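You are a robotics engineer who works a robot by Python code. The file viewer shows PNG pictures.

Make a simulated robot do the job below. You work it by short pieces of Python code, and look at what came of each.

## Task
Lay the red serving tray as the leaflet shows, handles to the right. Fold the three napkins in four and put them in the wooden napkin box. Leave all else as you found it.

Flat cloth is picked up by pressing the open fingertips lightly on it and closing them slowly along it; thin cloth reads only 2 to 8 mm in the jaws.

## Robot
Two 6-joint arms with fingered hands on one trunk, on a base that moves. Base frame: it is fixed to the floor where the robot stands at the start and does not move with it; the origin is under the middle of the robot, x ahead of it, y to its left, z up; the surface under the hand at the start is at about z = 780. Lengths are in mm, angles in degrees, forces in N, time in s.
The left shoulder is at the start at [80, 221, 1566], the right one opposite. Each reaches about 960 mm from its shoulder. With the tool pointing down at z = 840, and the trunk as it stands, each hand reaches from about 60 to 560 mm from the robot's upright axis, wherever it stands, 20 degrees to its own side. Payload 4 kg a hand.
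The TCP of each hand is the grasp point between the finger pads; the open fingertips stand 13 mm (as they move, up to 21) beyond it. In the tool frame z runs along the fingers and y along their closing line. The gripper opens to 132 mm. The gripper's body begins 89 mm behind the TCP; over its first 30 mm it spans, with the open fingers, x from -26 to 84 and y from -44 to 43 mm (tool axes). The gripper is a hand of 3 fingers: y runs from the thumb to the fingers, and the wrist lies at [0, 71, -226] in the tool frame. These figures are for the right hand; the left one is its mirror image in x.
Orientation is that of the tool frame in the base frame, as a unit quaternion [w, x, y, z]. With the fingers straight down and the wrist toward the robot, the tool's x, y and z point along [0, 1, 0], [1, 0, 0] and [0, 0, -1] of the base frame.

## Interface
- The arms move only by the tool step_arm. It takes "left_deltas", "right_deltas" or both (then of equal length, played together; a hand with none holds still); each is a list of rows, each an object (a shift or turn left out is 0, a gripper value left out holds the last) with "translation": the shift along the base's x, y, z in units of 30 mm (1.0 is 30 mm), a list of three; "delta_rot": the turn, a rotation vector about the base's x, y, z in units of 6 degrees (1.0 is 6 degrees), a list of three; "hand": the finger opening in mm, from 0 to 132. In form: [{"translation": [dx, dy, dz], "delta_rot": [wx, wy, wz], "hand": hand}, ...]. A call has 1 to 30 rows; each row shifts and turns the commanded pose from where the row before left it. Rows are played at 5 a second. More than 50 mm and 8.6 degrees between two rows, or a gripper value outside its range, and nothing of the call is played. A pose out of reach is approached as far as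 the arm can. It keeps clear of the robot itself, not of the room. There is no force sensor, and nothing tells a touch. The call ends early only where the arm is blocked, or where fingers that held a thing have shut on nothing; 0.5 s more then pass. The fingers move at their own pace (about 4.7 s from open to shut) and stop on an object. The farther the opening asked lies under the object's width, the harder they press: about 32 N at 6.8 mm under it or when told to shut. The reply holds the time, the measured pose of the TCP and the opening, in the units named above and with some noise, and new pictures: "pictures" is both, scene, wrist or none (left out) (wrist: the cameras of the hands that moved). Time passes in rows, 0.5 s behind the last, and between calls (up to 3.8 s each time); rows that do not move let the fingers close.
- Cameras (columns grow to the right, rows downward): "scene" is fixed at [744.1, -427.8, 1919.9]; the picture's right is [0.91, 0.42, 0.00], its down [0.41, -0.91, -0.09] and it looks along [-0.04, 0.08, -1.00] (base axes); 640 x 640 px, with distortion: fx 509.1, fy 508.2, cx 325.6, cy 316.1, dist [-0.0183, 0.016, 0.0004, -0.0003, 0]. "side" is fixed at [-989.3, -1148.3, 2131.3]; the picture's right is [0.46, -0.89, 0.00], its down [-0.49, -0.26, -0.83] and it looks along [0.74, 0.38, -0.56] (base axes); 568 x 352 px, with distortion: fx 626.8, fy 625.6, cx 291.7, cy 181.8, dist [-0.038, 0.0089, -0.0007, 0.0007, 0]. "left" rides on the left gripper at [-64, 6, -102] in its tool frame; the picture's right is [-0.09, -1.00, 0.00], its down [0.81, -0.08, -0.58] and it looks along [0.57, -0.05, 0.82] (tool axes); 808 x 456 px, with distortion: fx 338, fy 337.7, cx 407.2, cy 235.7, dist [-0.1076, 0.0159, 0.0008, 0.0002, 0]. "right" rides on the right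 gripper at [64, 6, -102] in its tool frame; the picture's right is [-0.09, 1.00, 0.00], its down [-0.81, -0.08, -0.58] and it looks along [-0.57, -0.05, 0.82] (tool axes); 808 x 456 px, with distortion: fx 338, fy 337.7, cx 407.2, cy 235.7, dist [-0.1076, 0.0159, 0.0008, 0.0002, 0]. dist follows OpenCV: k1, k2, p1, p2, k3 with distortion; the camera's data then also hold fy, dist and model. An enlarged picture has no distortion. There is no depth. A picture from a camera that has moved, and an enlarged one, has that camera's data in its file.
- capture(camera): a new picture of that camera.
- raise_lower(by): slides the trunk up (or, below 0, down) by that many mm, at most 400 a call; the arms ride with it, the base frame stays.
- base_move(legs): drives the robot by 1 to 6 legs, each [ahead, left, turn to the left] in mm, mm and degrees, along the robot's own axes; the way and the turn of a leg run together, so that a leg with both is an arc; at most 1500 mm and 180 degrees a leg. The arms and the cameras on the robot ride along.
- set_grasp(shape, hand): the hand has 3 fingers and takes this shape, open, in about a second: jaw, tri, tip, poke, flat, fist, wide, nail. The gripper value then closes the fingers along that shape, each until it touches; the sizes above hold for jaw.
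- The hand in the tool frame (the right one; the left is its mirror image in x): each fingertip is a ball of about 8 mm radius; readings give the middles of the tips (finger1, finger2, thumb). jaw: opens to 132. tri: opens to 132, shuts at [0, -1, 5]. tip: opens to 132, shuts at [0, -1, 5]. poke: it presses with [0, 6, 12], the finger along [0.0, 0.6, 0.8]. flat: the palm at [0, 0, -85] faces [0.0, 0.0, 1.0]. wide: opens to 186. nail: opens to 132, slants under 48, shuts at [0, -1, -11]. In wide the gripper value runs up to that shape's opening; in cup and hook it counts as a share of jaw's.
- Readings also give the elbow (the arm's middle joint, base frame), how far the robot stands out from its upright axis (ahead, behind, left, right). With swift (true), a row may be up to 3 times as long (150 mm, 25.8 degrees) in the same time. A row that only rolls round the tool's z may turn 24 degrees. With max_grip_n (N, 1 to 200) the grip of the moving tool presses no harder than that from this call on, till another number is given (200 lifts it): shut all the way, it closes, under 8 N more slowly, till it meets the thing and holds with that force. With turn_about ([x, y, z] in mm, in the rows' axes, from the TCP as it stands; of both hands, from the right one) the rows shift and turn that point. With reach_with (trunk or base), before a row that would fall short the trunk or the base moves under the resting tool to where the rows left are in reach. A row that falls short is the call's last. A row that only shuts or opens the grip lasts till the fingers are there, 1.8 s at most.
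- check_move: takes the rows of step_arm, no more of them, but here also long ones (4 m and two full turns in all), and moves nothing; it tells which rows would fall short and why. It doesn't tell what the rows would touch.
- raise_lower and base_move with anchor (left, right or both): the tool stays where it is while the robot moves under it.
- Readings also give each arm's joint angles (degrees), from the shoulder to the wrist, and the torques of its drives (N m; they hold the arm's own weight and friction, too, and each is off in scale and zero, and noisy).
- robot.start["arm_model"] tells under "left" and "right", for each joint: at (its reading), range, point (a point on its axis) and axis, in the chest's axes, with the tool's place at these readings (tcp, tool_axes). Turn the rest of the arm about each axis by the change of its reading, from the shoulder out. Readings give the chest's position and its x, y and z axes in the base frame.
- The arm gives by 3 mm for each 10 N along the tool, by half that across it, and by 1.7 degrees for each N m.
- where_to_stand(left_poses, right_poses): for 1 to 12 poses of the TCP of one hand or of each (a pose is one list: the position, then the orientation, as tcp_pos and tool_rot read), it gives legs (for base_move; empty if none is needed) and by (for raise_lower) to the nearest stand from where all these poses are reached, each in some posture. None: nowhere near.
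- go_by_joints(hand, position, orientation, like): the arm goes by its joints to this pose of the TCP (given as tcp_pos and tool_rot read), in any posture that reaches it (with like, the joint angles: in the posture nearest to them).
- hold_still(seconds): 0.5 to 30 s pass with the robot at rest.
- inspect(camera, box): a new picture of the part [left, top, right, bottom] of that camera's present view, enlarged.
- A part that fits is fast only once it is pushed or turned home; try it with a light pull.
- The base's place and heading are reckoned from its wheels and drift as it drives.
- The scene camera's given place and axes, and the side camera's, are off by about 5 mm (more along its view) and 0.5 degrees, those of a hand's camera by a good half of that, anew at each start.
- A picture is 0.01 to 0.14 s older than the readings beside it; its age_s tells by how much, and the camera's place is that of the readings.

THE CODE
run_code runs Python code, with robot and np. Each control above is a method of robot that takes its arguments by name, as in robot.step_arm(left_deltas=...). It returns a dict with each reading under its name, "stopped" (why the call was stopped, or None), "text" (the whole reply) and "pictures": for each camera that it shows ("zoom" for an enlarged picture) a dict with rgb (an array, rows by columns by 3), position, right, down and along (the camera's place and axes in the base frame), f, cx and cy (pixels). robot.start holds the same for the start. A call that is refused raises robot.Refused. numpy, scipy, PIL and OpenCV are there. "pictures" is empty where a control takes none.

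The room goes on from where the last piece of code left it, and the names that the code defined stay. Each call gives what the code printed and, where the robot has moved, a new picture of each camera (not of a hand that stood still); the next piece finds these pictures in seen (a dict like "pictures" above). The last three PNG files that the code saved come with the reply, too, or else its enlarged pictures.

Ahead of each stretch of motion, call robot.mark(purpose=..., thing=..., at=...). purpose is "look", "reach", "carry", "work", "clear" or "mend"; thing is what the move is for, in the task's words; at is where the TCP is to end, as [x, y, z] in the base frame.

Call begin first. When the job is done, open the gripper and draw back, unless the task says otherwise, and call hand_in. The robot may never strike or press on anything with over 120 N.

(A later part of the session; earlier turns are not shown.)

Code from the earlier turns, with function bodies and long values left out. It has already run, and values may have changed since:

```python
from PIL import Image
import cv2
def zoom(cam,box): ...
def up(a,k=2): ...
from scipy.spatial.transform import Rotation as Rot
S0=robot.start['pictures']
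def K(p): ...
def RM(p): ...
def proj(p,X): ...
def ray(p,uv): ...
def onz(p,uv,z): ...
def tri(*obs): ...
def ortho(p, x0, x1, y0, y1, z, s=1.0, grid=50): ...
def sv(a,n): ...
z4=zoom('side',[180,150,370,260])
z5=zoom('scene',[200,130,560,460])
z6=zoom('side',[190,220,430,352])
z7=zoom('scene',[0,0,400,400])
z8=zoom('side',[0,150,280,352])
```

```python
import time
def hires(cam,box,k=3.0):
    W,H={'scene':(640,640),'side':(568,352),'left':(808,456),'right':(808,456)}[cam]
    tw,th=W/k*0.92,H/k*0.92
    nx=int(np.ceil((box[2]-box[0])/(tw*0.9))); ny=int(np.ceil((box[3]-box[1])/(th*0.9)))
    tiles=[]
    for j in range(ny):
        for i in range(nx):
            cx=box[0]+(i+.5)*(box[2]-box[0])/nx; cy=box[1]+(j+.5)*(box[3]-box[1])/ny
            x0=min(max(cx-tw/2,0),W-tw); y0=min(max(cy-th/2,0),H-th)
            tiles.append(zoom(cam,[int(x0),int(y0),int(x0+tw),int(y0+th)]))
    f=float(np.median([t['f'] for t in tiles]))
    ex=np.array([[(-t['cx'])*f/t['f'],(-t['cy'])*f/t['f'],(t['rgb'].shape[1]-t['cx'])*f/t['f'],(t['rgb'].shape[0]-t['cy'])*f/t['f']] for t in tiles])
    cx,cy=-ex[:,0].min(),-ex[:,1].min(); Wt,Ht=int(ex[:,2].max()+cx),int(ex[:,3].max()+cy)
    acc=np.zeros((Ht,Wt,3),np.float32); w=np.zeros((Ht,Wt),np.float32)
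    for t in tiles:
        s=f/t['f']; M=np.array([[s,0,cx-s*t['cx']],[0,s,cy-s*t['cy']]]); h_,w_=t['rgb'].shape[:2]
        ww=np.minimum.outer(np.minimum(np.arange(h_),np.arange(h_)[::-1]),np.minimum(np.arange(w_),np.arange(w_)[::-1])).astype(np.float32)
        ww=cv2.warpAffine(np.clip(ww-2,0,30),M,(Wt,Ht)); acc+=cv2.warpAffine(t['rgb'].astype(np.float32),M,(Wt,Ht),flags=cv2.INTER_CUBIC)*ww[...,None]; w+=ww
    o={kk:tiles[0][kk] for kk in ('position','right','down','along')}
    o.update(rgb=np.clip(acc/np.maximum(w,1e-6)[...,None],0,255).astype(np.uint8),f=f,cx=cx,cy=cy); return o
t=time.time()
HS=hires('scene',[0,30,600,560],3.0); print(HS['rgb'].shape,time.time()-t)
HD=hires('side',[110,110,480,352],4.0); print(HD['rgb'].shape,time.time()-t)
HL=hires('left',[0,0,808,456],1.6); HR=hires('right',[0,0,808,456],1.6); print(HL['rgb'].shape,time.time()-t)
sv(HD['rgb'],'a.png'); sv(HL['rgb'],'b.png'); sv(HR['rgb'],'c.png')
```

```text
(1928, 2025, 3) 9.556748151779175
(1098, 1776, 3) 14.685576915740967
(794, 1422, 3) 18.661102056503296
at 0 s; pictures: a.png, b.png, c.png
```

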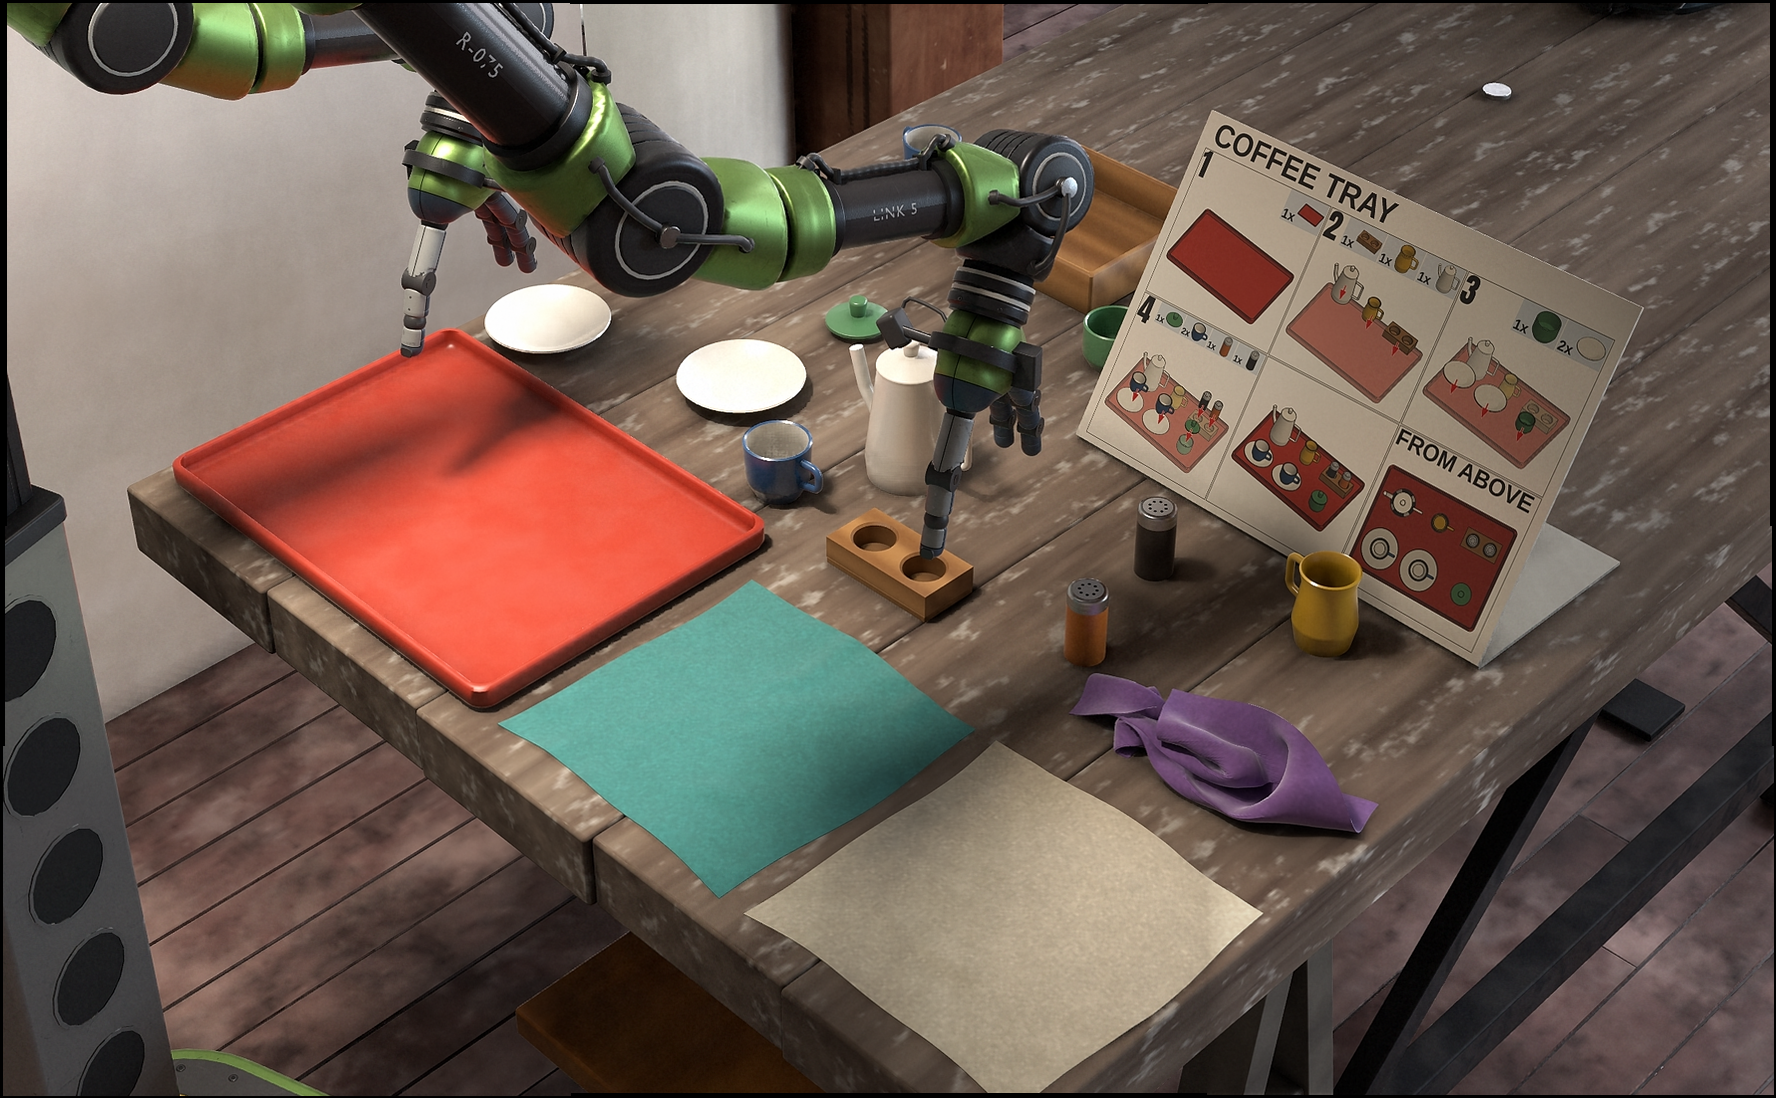

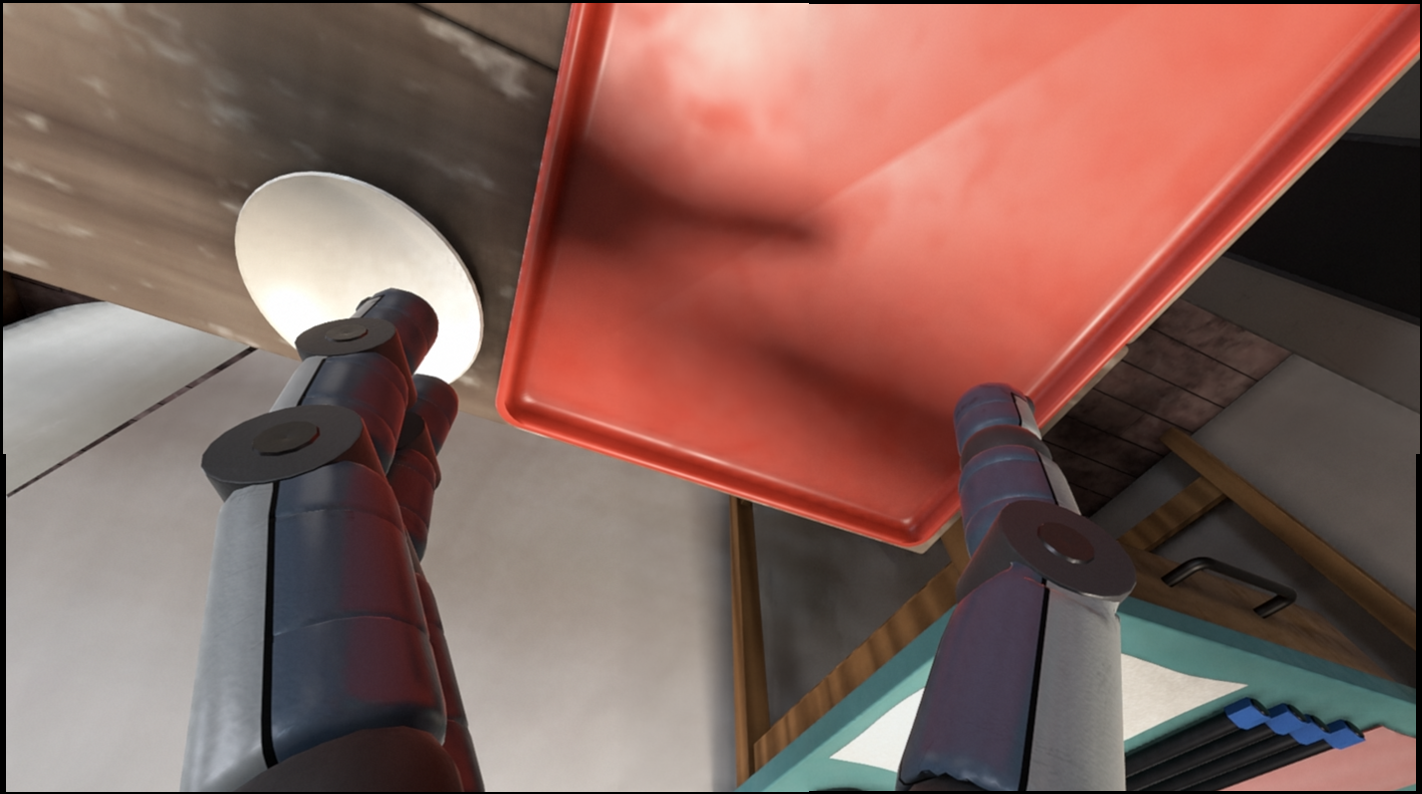

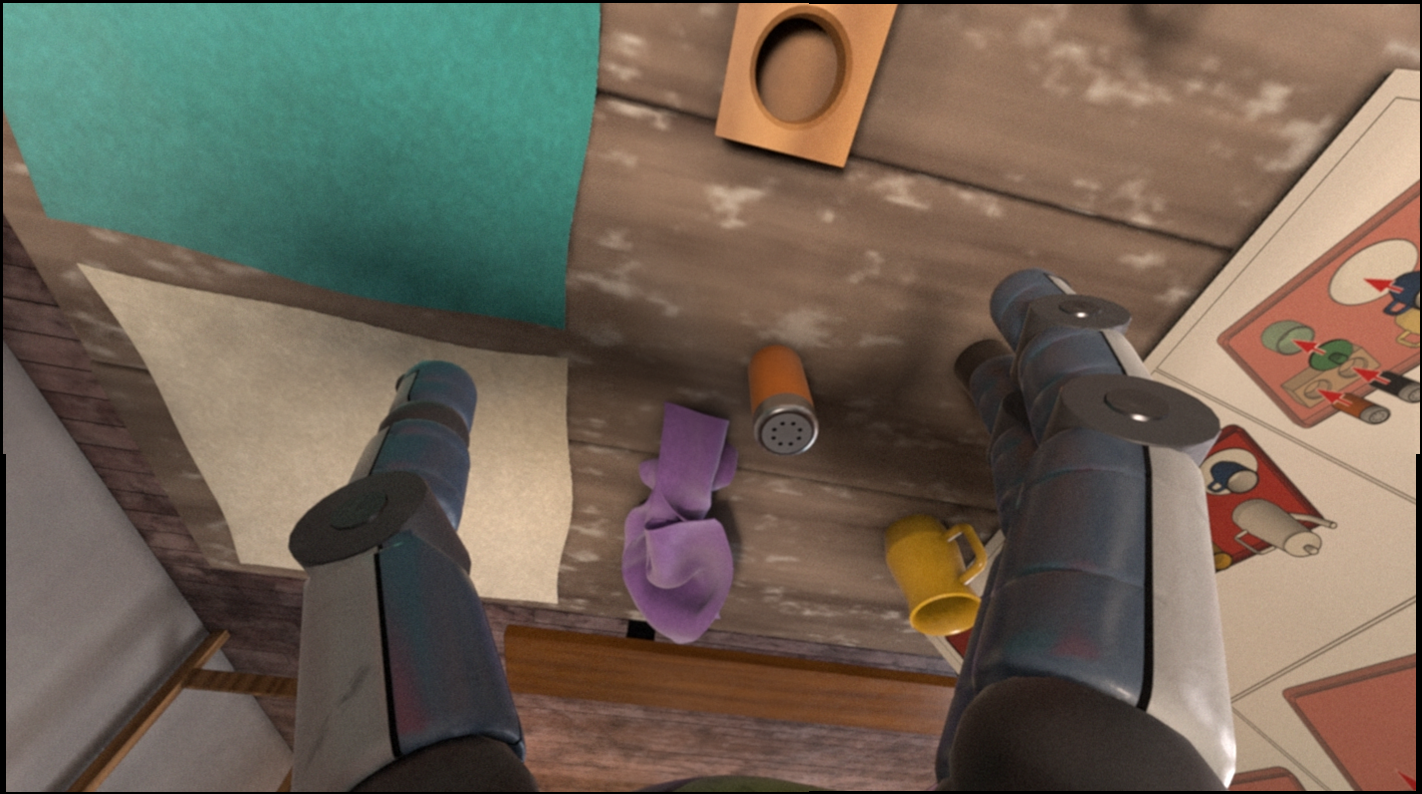

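```python
TH=-17.0
def uvf(P):
    P=np.asarray(P,float); c,s=np.cos(np.radians(TH)),np.sin(np.radians(TH))
    o=P.copy(); o[...,0]=P[...,0]*c+P[...,1]*s; o[...,1]=-P[...,0]*s+P[...,1]*c; return o
def xyf(U):
    U=np.asarray(U,float); c,s=np.cos(np.radians(TH)),np.sin(np.radians(TH))
    o=U.copy(); o[...,0]=U[...,0]*c-U[...,1]*s; o[...,1]=U[...,0]*s+U[...,1]*c; return o
np.set_printoptions(suppress=True,precision=1,linewidth=150)
print('back wall L',uvf(onz(HL,[[1085,515],[1290,355]],0)))
print('back wall R',uvf(onz(HR,[[5,340],[200,622]],0)))
for z in (400,450,500):
    print(z,'right bench',uvf(onz(HR,[[505,630],[512,692],[940,678],[940,730]],z)))
    print(z,'under bench',uvf(onz(HD,[[517,1010],[628,935],[640,1090]],z)))
print('teal table corner',[uvf(tri((HL,[955,598]),(S0['scene'],[262,26]))[0])], tri((HL,[955,598]),(S0['scene'],[262,26])))
print('base rim',onz(HD,[[175,1050],[215,1050],[325,1092]],180))
print('floor foot',uvf(onz(HD,[[1603,708],[1650,738],[1686,712],[1640,680]],0)))
a=ortho(HS,100,1000,-900,250,780,1.0,0); b=ortho(HD,100,1000,-900,250,780,1.0,0); c=ortho(HR,100,1000,-900,250,780,1.0,0); d=ortho(HL,100,1000,-900,250,780,1.0,0)
sv(cv2.addWeighted(a,.5,b,.5,0),'a.png'); sv(cv2.addWeighted(a,.5,np.where(np.arange(1150)[None,:,None]>480,c,d),.5,0),'b.png')
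import json
for P in ([1100,-140,830],[1060,-325,850]):
  for h in ('left','right'):
    r=robot.where_to_stand(**{h+'_poses':[P+[0,0.707,0.707,0]]}); print(h,r['text'])
    r=robot.where_to_stand(**{h+'_poses':[P+[0,1,0,0]]}); print(h,r['text'])
```

```text
back wall L [[-929.3  707.3    0. ]
 [-952.5  101.7    0. ]]
back wall R [[ -948.3 -1092.      0. ]
 [ -961.6 -2283.1     0. ]]
400 right bench [[  322.1 -1381.9   400. ]
 [  327.7 -1682.3   400. ]
 [ 1411.3 -1377.7   400. ]
 [ 1551.3 -1657.8   400. ]]
400 under bench [[ 313.9  -50.9  400. ]
 [ 437.1  -52.4  400. ]
 [ 329.5 -190.7  400. ]]
450 right bench [[  343.4 -1291.7   450. ]
 [  348.6 -1568.3   450. ]
 [ 1346.2 -1287.9   450. ]
 [ 1475.1 -1545.8   450. ]]
450 under bench [[ 287.2  -89.5  450. ]
 [ 406.8  -91.   450. ]
 [ 302.3 -225.3  450. ]]
500 right bench [[  364.8 -1201.6   500. ]
 [  369.4 -1454.4   500. ]
 [ 1281.2 -1198.1   500. ]
 [ 1398.9 -1433.8   500. ]]
500 under bench [[ 260.5 -128.   500. ]
 [ 376.6 -129.5  500. ]
 [ 275.2 -259.8  500. ]]
teal table corner [array([232.7, 310.9, 821.7])] (array([313.4, 229.3, 821.7]), [27.9, 27.9])
base rim [[257.1 245.2 180. ]
 [274.4 211.8 180. ]
 [281.4  89.  180. ]]
floor foot [[1736.1 -293.4    0. ]
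 [1728.5 -361.6    0. ]
 [1799.  -367.7    0. ]
 [1811.7 -297.7    0. ]]
left legs: [[900.0, 225.0, 0.0], [0.0, 0.0, -30.0]]
by: -300.0
left legs: None
by: None
right legs: [[825.0, 375.0, 0.0]]
by: -100.0
right legs: [[1050.0, 225.0, 0.0]]
by: 0.0
left legs: [[975.0, 150.0, 0.0], [0.0, 0.0, -60.0]]
by: -300.0
left legs: None
by: None
right legs: [[900.0, 300.0, 0.0]]
by: -100.0
right legs: [[1200.0, 150.0, 0.0], [0.0, 0.0, -15.0]]
by: 0.0
at 0 s; pictures: scene, side, a.png, b.png
```

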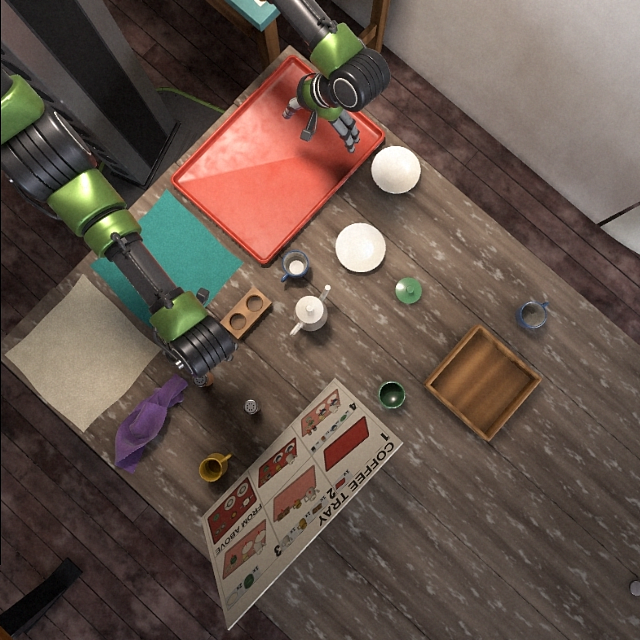

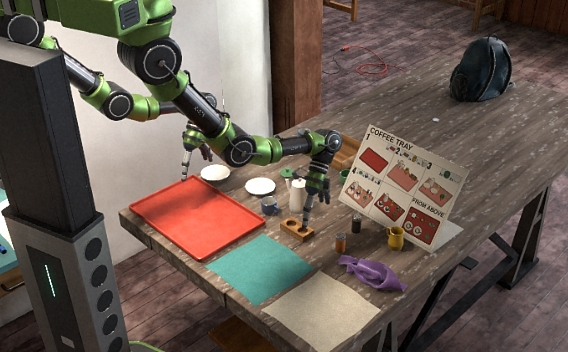

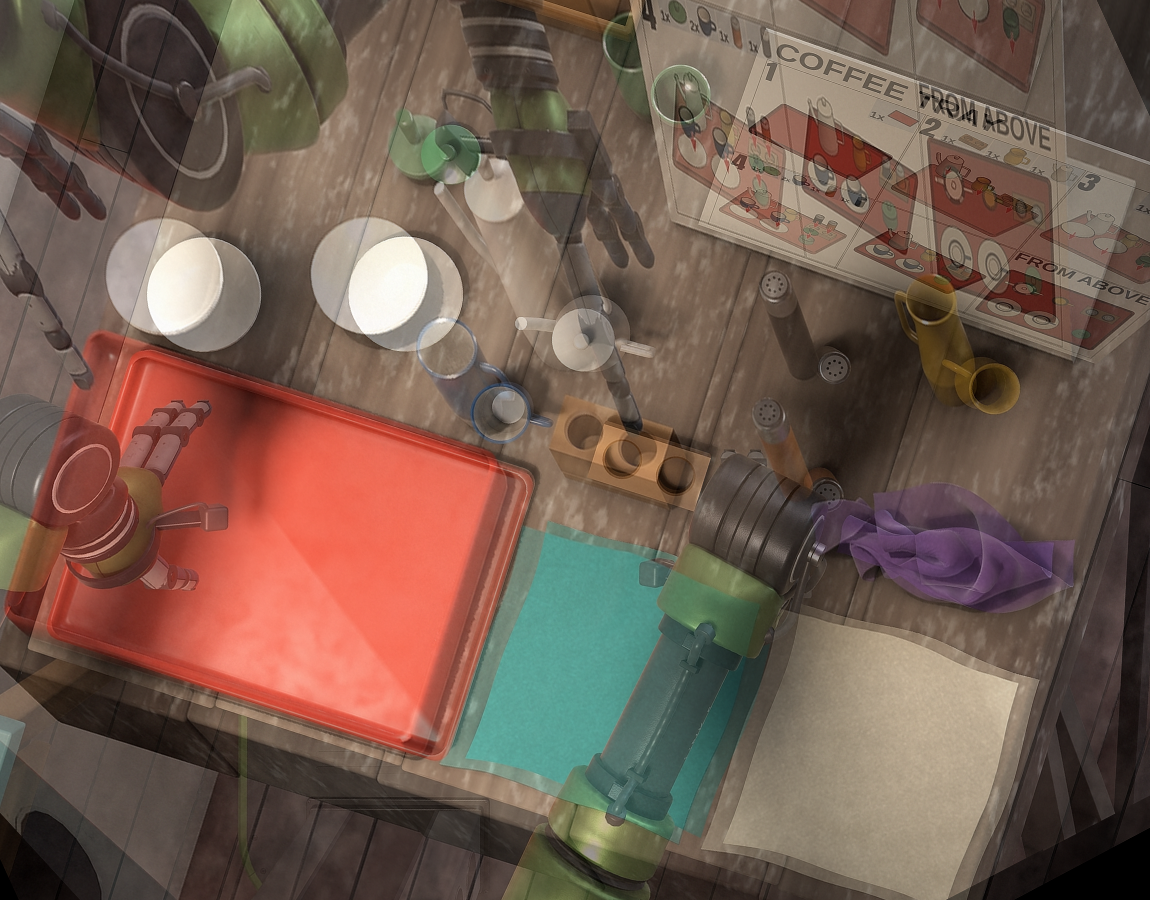

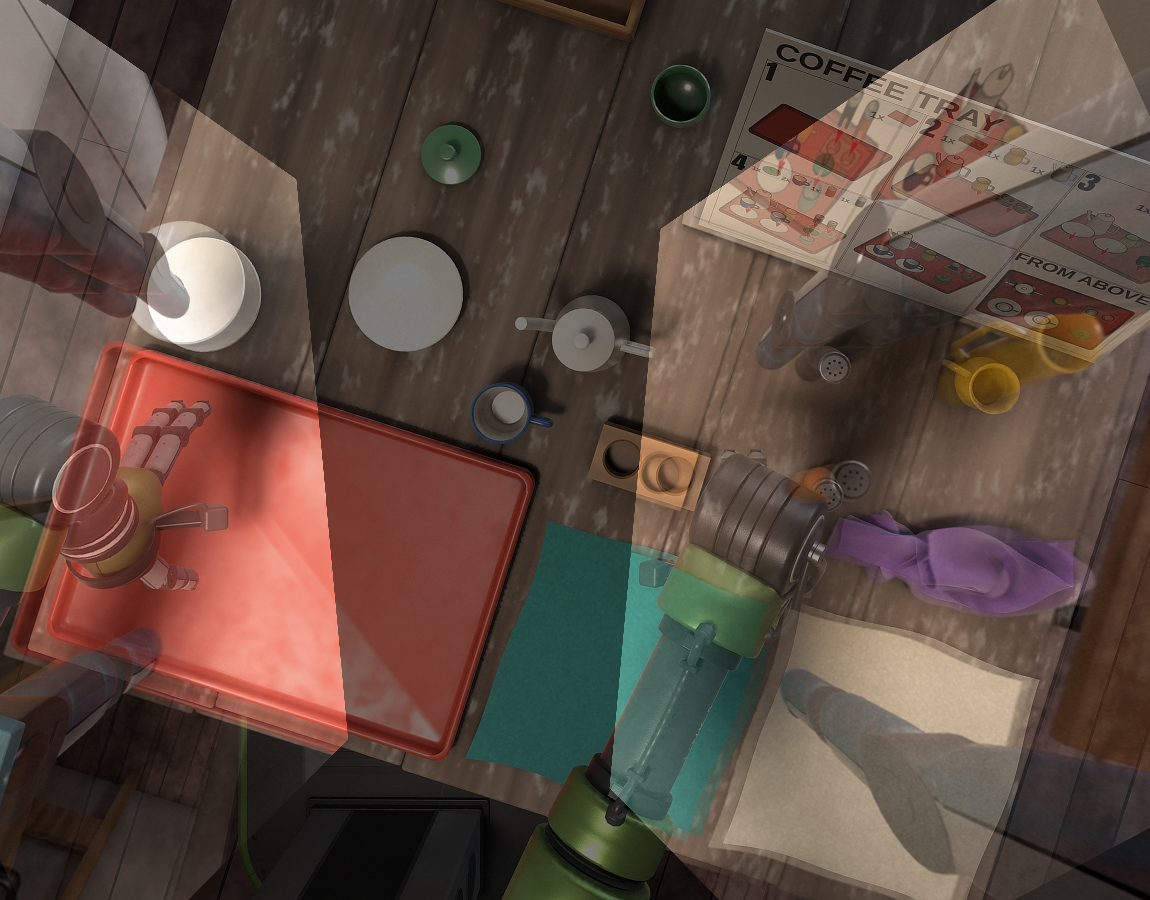

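```python
from scipy.optimize import least_squares
def gray(im):
    g=cv2.cvtColor(im,cv2.COLOR_RGB2GRAY).astype(np.float32); g=np.log(g+10)
    return cv2.GaussianBlur(g,(0,0),1.3)-cv2.GaussianBlur(g,(0,0),9)
def match(pa,pb,z=780,reg=(100,1300,-950,260),hp=22,sr=30,step=25,thr=0.72):
    x0,x1,y0,y1=reg
    A=ortho(pa,*reg,z,1.0,0);B=ortho(pb,*reg,z,1.0,0); ga,gb=gray(A),gray(B); out=[]
    def tab(p):
        p=p.reshape(-1,3).astype(float); s=p.sum(1)+1e-6; r,g,b=(p/s[:,None]).T
        return np.mean((r>.34)&(r<.47)&(g>.30)&(g<.355)&(b>.2)&(s>60))
    for i in range(hp+sr,A.shape[0]-hp-sr,step):
        for j in range(hp+sr,A.shape[1]-hp-sr,step):
            T=gb[i-hp:i+hp+1,j-hp:j+hp+1]
            if T.std()<0.025 or tab(B[i-hp:i+hp+1,j-hp:j+hp+1])<0.97: continue
            U=uvf([x1-i,y1-j])
            if U[0]<295 or U[1]>295 or U[1]<-660: continue
            R=cv2.matchTemplate(ga[i-hp-sr:i+hp+sr+1,j-hp-sr:j+hp+sr+1],T,cv2.TM_CCOEFF_NORMED)
            _,m,_,(c,r)=cv2.minMaxLoc(R)
            if m<thr or min(c,r)<3 or max(c,r)>2*sr-3: continue
            Hs=np.array([[R[r+2,c]-2*m+R[r-2,c],(R[r+2,c+2]+R[r-2,c-2]-R[r+2,c-2]-R[r-2,c+2])/4],[0,R[r,c+2]-2*m+R[r,c-2]]]);Hs[1,0]=Hs[0,1]
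            if np.linalg.eigvalsh(-Hs)[0]<0.05: continue
            dr=(R[r-1,c]-R[r+1,c])/(2*(R[r-1,c]-2*m+R[r+1,c])); dc=(R[r,c-1]-R[r,c+1])/(2*(R[r,c-1]-2*m+R[r,c+1]))
            Xa=[x1-(i+r-sr+dr),y1-(j+c-sr+dc),z]; Xb=[x1-i,y1-j,z]
            out.append(np.r_[proj(pa,Xa),proj(pb,Xb)])
    return np.array(out).reshape(-1,4)
def adj(p,d):
    # d: 3 shift (cam axes, mm) + 3 rot (cam axes, deg)
    R=RM(p); q=dict(p); q['position']=p['position']+R.T@np.asarray(d[:3],float); R2=Rot.from_rotvec(np.radians(d[3:])).as_matrix().T@R
    q['right'],q['down'],q['along']=R2; return q
mD=match(HS,HD); mR=match(HS,HR); mL=match(HS,HL); print(len(mD),len(mR),len(mL))
def crop(p,X,half=60,k=4,marks=None):
    c=proj(p,X); x0,y0=int(c[0]-half),int(c[1]-half)
    M=np.array([[k,0,-k*x0],[0,k,-k*y0]],float); im=cv2.warpAffine(p['rgb'],M,(2*half*k,2*half*k),flags=cv2.INTER_CUBIC)
    if marks is not None:
        for P in marks:
            P=np.atleast_2d(P)
            for q in proj(p,P): cv2.circle(im,(int((q[0]-x0)*k*16),int((q[1]-y0)*k*16)),16 if len(P)>1 else 40,(0,255,0),-1,cv2.LINE_AA,4)
    return im,(x0,y0)
def Rq(q): return Rot.from_quat([q[1],q[2],q[3],q[0]])
def tips(r,h): return np.array(r[h+'_tcp_pos'])+Rq(r[h+'_tool_rot']).apply(np.array(r[h+'_fingertips']))
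tl,tr=tips(robot.start,'left'),tips(robot.start,'right')
ims=[]
for p,X,mk in ((HS,tl[:2].mean(0),tl),(HS,tl[2],tl),(HD,tl[:2].mean(0),tl),(HD,tl[2],tl),(HD,tr[:2].mean(0),tr),(HD,tr[2],tr)):
    im,o=crop(p,X,55,4,list(mk)); ims.append(im); print(o)
sv(np.vstack([np.hstack(ims[:3]),np.hstack(ims[3:])]),'a.png')
```

```text
77 70 7
(1094, 392)
(880, 297)
(473, 208)
(371, 293)
(973, 388)
(888, 493)
at 0 s; pictures: a.png
```

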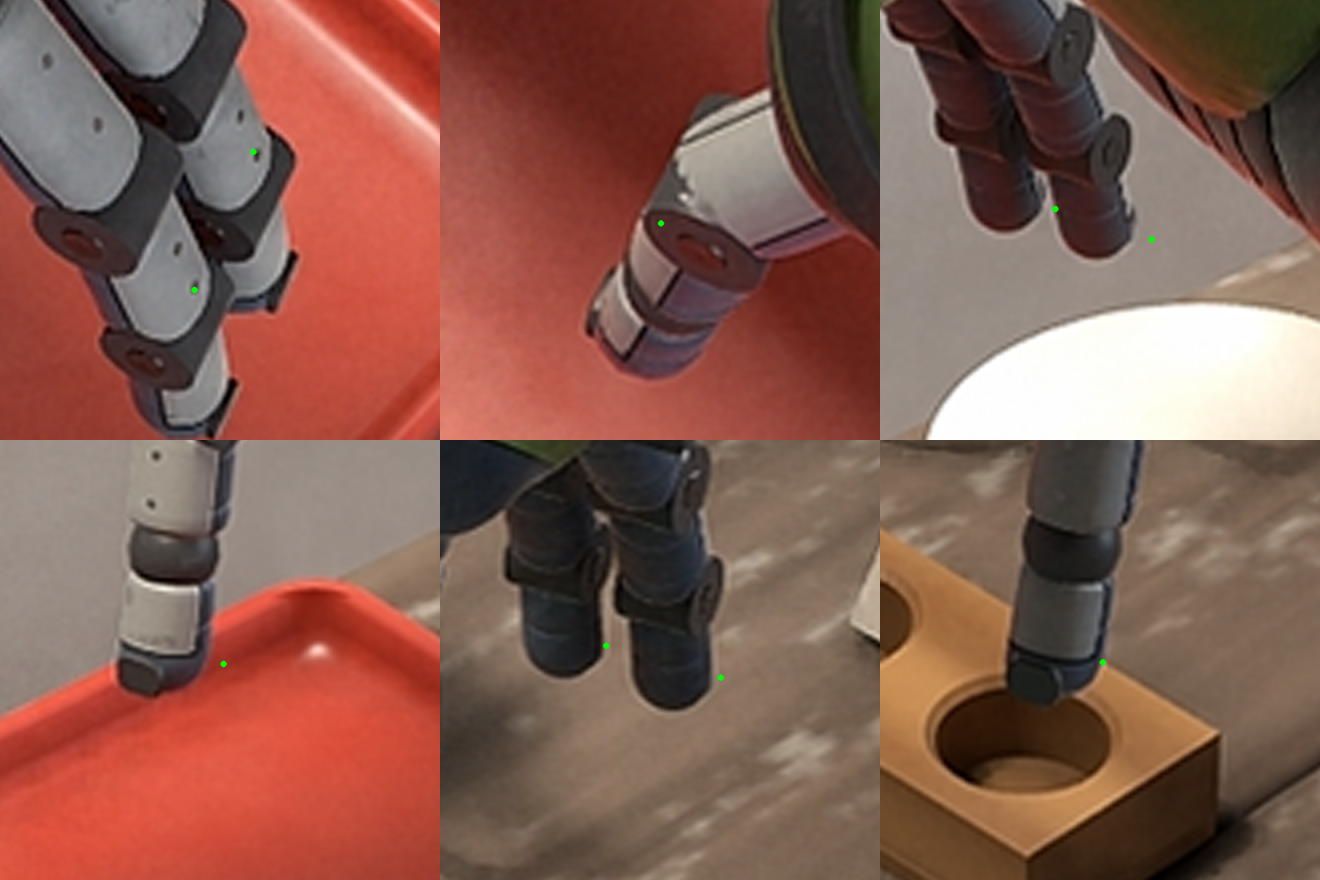

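```python
def circ(im,p,X,r,o,k,col=(0,255,0)):
    v=X-p['position']; v/=np.linalg.norm(v); a=np.cross(v,[0.1,0.2,1]); a/=np.linalg.norm(a); b=np.cross(v,a); t=np.linspace(0,2*np.pi,40)[:,None]
    for q in proj(p,X+r*(np.cos(t)*a+np.sin(t)*b)): cv2.circle(im,(int((q[0]-o[0])*k*16),int((q[1]-o[1])*k*16)),16,col,-1,cv2.LINE_AA,4)
def tipsheet(cams):
    ims=[]
    for p,T in cams:
        for X in T:
            im,o=crop(p,X,70,3); circ(im,p,X,8,o,3); ims.append(im); print(o,proj(p,X))
    return np.vstack([np.hstack(ims[i:i+3]) for i in range(0,len(ims),3)])
sv(tipsheet(((HL,tl),(HR,tr))),'a.png')
```

```text
(338, 242) [408.  312.9]
(363, 329) [433.4 399.4]
(925, 334) [995.9 404.7]
(967, 237) [1037.9  307.6]
(941, 325) [1011.9  395.5]
(374, 332) [444.9 402.4]
at 0 s; pictures: a.png
```

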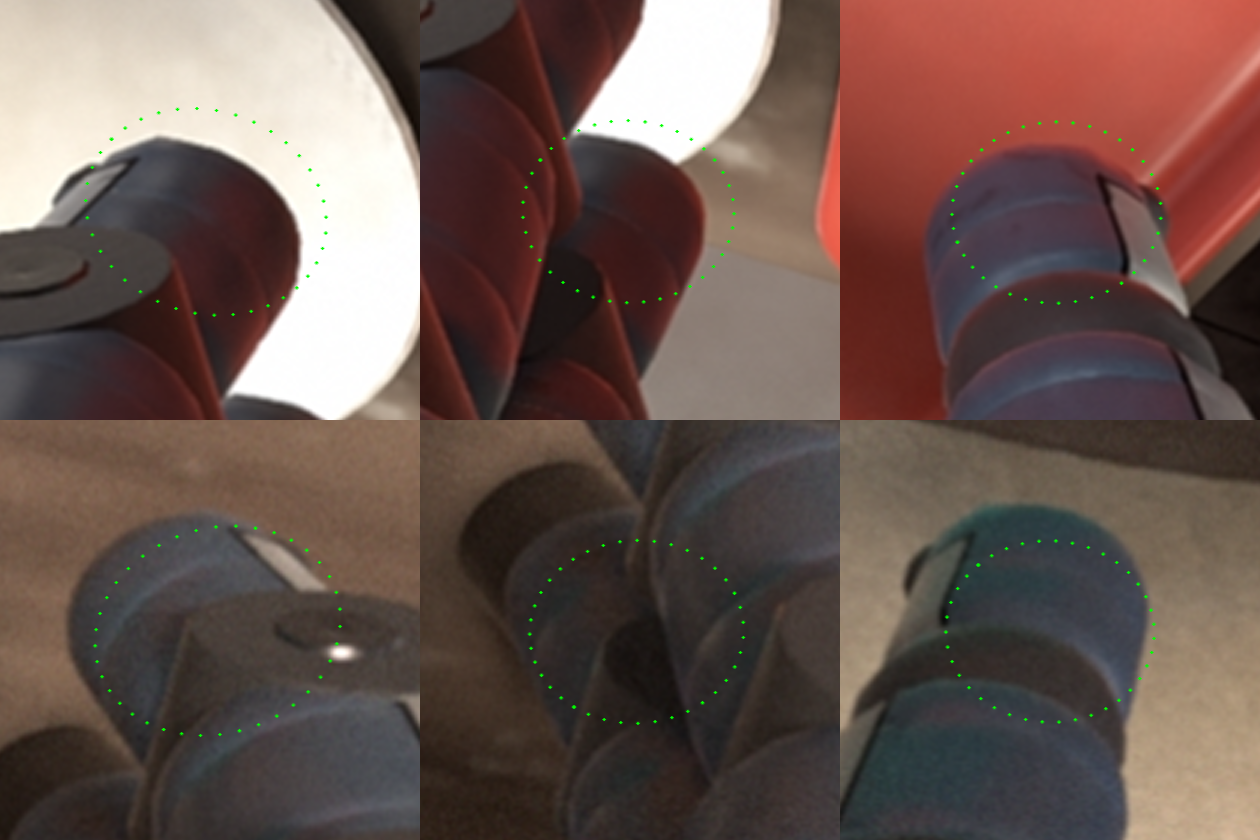

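```python
OB=[] # (cam key, pic, X, uv, sigma px)
for X,uv in zip(tl,([473+216/4,208+225/4],[473+124/4,208+197/4],[371+160/4,293+217/4])): OB.append(('side',HD,X,uv,1.5))
for X,uv in zip(tr,([973+122/4,388+203/4],[973+232/4,388+235/4],[888+170/4,493+225/4])): OB.append(('side',HD,X,uv,1.5))
for X,uv in zip(tl,([1094+182/4,392+385/4],[1094+243/4,392+262/4],[880+205/4,297+326/4])): OB.append(('scene',HS,X,uv,2.5))
for X,d in zip(tl,([-8,9],[-9,6],[-5,8])): OB.append(('left',HL,X,proj(HL,X)+d,4))
for X,d in zip(tr,([-8,-4],[-8,-10],[-4,-12])): OB.append(('right',HR,X,proj(HR,X)+d,4))
MT=[('scene',HS,'side',HD,mD),('scene',HS,'right',HR,mR),('scene',HS,'left',HL,mL)]
KEYS=['scene','side','left','right']
SIG={'scene':[5,5,10,.5,.5,.5],'side':[5,5,10,.5,.5,.5],'left':[2.5,2.5,4,.3,.3,.3],'right':[2.5,2.5,4,.3,.3,.3]}
def solve(verbose=True):
    def res(x,parts=False):
        D={k:x[6*i:6*i+6] for i,k in enumerate(KEYS)}; z=x[24]; r=[]
        for ka,pa,kb,pb,m in MT:
            if len(m)==0: continue
            e=(np.atleast_2d(onz(adj(pa,D[ka]),m[:,:2],z))-np.atleast_2d(onz(adj(pb,D[kb]),m[:,2:],z)))[:,:2].ravel()
            r.append(np.sign(e)*np.sqrt(np.log1p((e/0.7)**2))*min(1,np.sqrt(20/len(m)))*1.0 if not parts else e)
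        for k,p,X,uv,s in OB: r.append((proj(adj(p,D[k]),X)-uv)/s)
        for k in KEYS: r.append(D[k]/SIG[k])
        r.append([(z-780)/5])
        return r if parts else np.concatenate(r)
    x=least_squares(res,XC,x_scale=np.r_[np.concatenate([SIG[k] for k in KEYS]),5],diff_step=None); 
    if verbose:
        pr=res(x.x,True)
        for e in pr[:len(MT)]: print(len(e)//2,'med',np.median(abs(e)).round(2),end='; ')
        print(); print(np.round(np.array(pr[len(MT):len(MT)+len(OB)]).ravel(),1))
        for i,k in enumerate(KEYS): print(k,np.round(x.x[6*i:6*i+6],2).tolist())
        print('z',x.x[24],np.sqrt(np.linalg.inv(x.jac.T@x.jac)[24,24]))
    return x.x
XC=np.r_[np.zeros(24),780]; XC=solve()
def cal(p,k): i=KEYS.index(k); return adj(p,XC[6*i:6*i+6])
CS,CD,CL,CR=cal(HS,'scene'),cal(HD,'side'),cal(HL,'left'),cal(HR,'right')
ZT=XC[24]
a=ortho(CS,100,1000,-900,250,ZT,1.0,0); b=ortho(CD,100,1000,-900,250,ZT,1.0,0); c=ortho(CR,100,1000,-900,250,ZT,1.0,0); d=ortho(CL,100,1000,-900,250,ZT,1.0,0)
sv(cv2.addWeighted(a,.5,b,.5,0),'a.png'); sv(cv2.addWeighted(a,.5,np.where(np.arange(1150)[None,:,None]>480,c,d),.5,0),'b.png')
```

```text
77 med 0.37; 70 med 0.28; 7 med 2.37; 
[ 0.2  0.8 -0.6  0.3  0.8 -0.4 -0.2 -0.2  0.7 -0.2  0.9 -0.9 -0.   0.3 -0.2 -1.1  0.9 -0.6 -0.1 -0.8  0.3 -0.   0.2 -0.1 -0.5 -1.4 -0.3  0.2 -0.2
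  0.5]
scene [-2.89, -5.6, -2.49, 0.44, 0.31, -0.18]
side [0.18, 2.97, 11.46, 0.05, 0.25, -0.09]
left [1.11, -1.97, 0.77, -0.07, 0.16, -0.16]
right [1.67, 2.2, -0.94, -0.17, 0.06, -0.04]
z 781.7160528147841 0.7709322796015734
at 0 s; pictures: a.png, b.png
```

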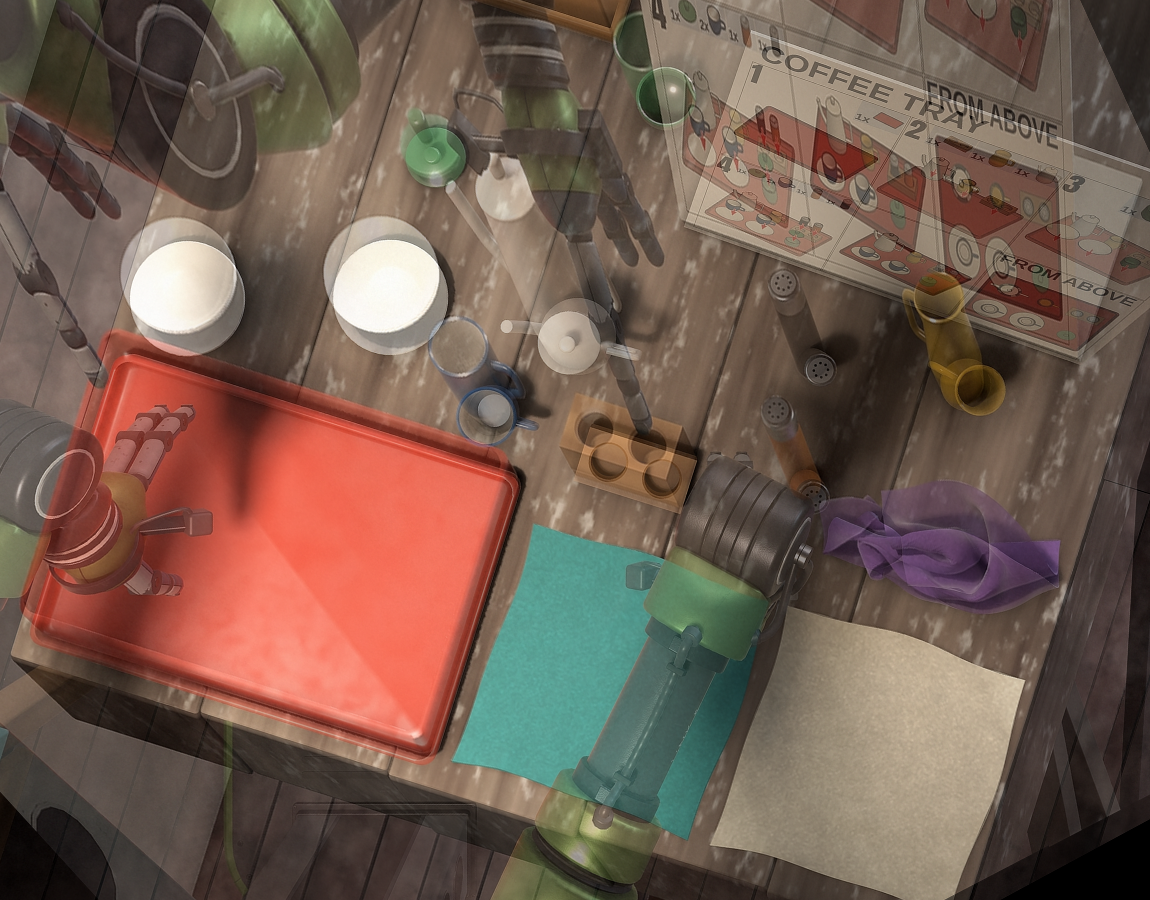

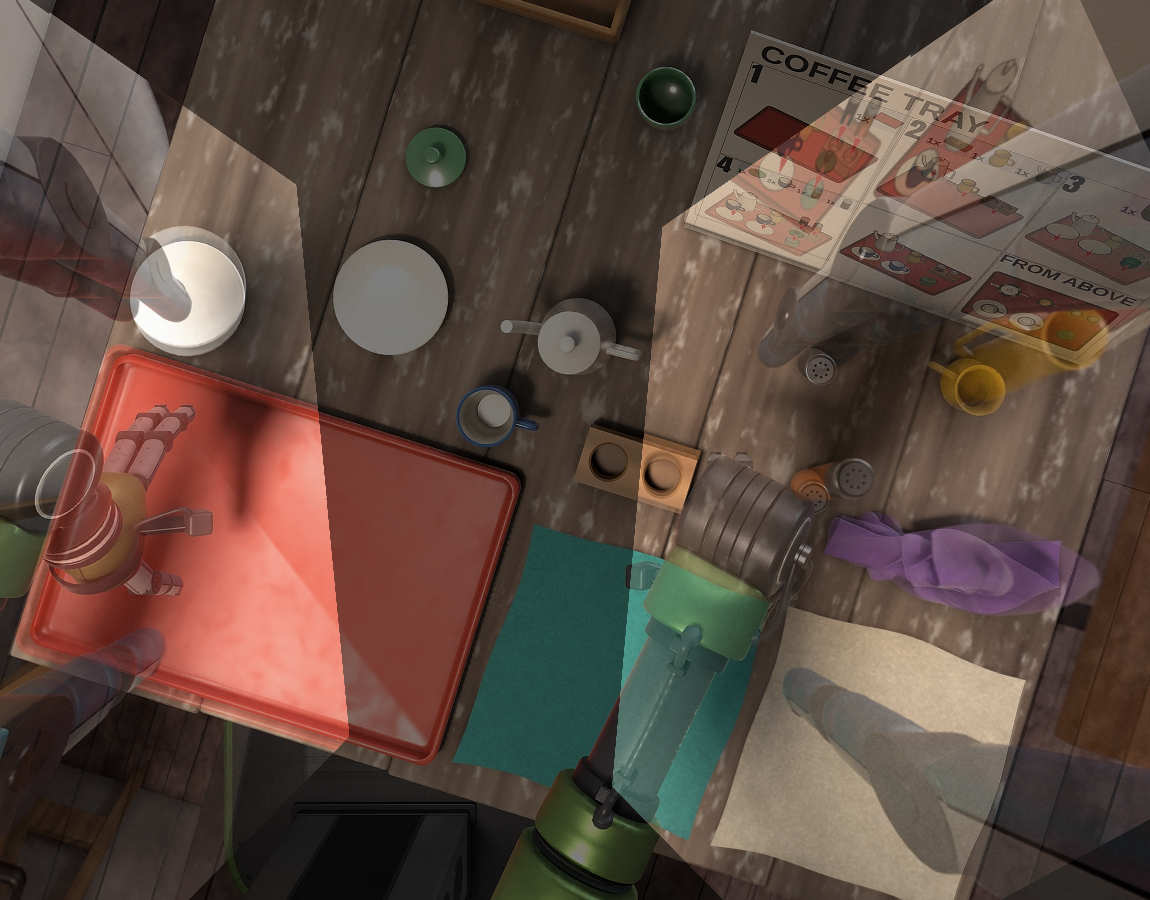

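```python
from scipy.ndimage import map_coordinates
from scipy.optimize import minimize
def ring(c,r,n=60):
    t=np.linspace(0,2*np.pi,n,endpoint=False); return np.c_[c[0]+r*np.cos(t),c[1]+r*np.sin(t),np.full(n,c[2])]
def fitring(ps,c,r,fix=None,sig=(2.0,0.8)):
    x=np.r_[c,r].astype(float); x0=x.copy()
    for sg in sig:
        G=[]
        for p in ps:
            q=proj(p,ring(x,x[3]+25)); a=np.maximum(q.min(0)-20,0).astype(int); b=(q.max(0)+20).astype(int)
            G.append((cv2.GaussianBlur(np.sqrt(p['rgb'][a[1]:b[1],a[0]:b[0]].astype(np.float32)),(0,0),sg),a))
        def cost(y):
            y=y.copy()
            if fix:
                for i in fix: y[i]=x0[i]
            s=0
            for p,(g,a) in zip(ps,G):
                q=proj(p,ring(y,y[3],120))-a; t=np.roll(q,-1,0)-np.roll(q,1,0); n=np.c_[t[:,1],-t[:,0]]; n/=np.linalg.norm(n,axis=1)[:,None]
                d=[map_coordinates(g[...,ch],(q+n)[:,::-1].T,order=1,mode='nearest')-map_coordinates(g[...,ch],(q-n)[:,::-1].T,order=1,mode='nearest') for ch in range(3)]
                s-=np.sqrt(np.linalg.norm(d,axis=0)).mean()
            return s
        x=minimize(cost,x,method='Nelder-Mead',options=dict(initial_simplex=np.vstack([x,x+np.eye(4)*sg*0.6]),xatol=.02)).x
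        if fix:
            for i in fix: x[i]=x0[i]
    return x
def sheet(items,ps,half=70,k=2,ncol=6,name='a.png'):
    ims=[]
    for X,mk in items:
        for p in ps: ims.append(crop(p,X,half,k,mk)[0])
    while len(ims)%ncol: ims.append(ims[0]*0)
    sv(np.vstack([np.hstack(ims[i:i+ncol]) for i in range(0,len(ims),ncol)]),name)
def fromortho(ps,pd): # pixel in the 1mm ortho picture, scene / side
    f=lambda q:[1000-q[1],250-q[0],ZT]
    return tri((CS,proj(CS,f(ps))),(CD,proj(CD,f(pd))))
G={}
for n,ps,pd,r in [('s1',(187,298),(179,275),56),('s2',(390,297),(382,274),56),('cup1',(487,416),(458,346),28),('lid',(436,157),(432,146),29),('knob',(432,155),(414,118),7),('pottop',(568,342),(505,190),27),('blk',(820,369),(784,284),15),('org',(815,497),(776,411),15),('jug',(980,390),(938,297),23),('h1',(608,462),(597,430),18),('h2',(661,477),(650,447),18)]:
    X,e=fromortho(ps,pd); x=fitring([CS,CD],X,r); G[n]=x; print(n,X,e,x)
sheet([(x[:3],[ring(x,x[3],24)]) for x in G.values()],[CS,CD],half=70,k=2,ncol=6)
sv(HS['rgb'][500:1700,800:2000],'b.png')
```

```text
s1 [702.6  55.3 799.3] [0.2, 0.2] [702.4  55.6 799.2  56.7]
s2 [ 703.7 -144.8  799.2] [0.4, 0.4] [ 703.6 -144.3  799.1   56.8]
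cup1 [ 590.8 -244.9  833.6] [0.6, 0.6] [ 590.6 -244.5  833.7   28.8]
lid [ 842.3 -187.9  790.3] [0.2, 0.2] [ 842.3 -187.2  791.4   29.7]
knob [ 841.8 -186.8  810.8] [1.5, 1.5] [ 842.9 -187.5  811.     7.7]
pottop [ 665.5 -327.5  890. ] [0.6, 0.6] [ 665.4 -328.6  890.8   28.4]
blk [ 637.  -562.2  844. ] [0.2, 0.2] [ 637.5 -560.9  842.4   14.1]
org [ 515.6 -556.1  844.8] [1.2, 1.2] [ 515.4 -556.7  843.9   14.7]
jug [ 617.6 -711.5  849.8] [0.3, 0.3] [ 618.2 -712.4  850.7   22.6]
h1 [ 542.5 -360.2  805.3] [0.9, 0.9] [ 542.8 -359.4  805.7   17.3]
h2 [ 527.4 -411.8  803.9] [0.6, 0.6] [ 527.2 -411.5  805.    17.8]
at 0 s; pictures: a.png, b.png
```

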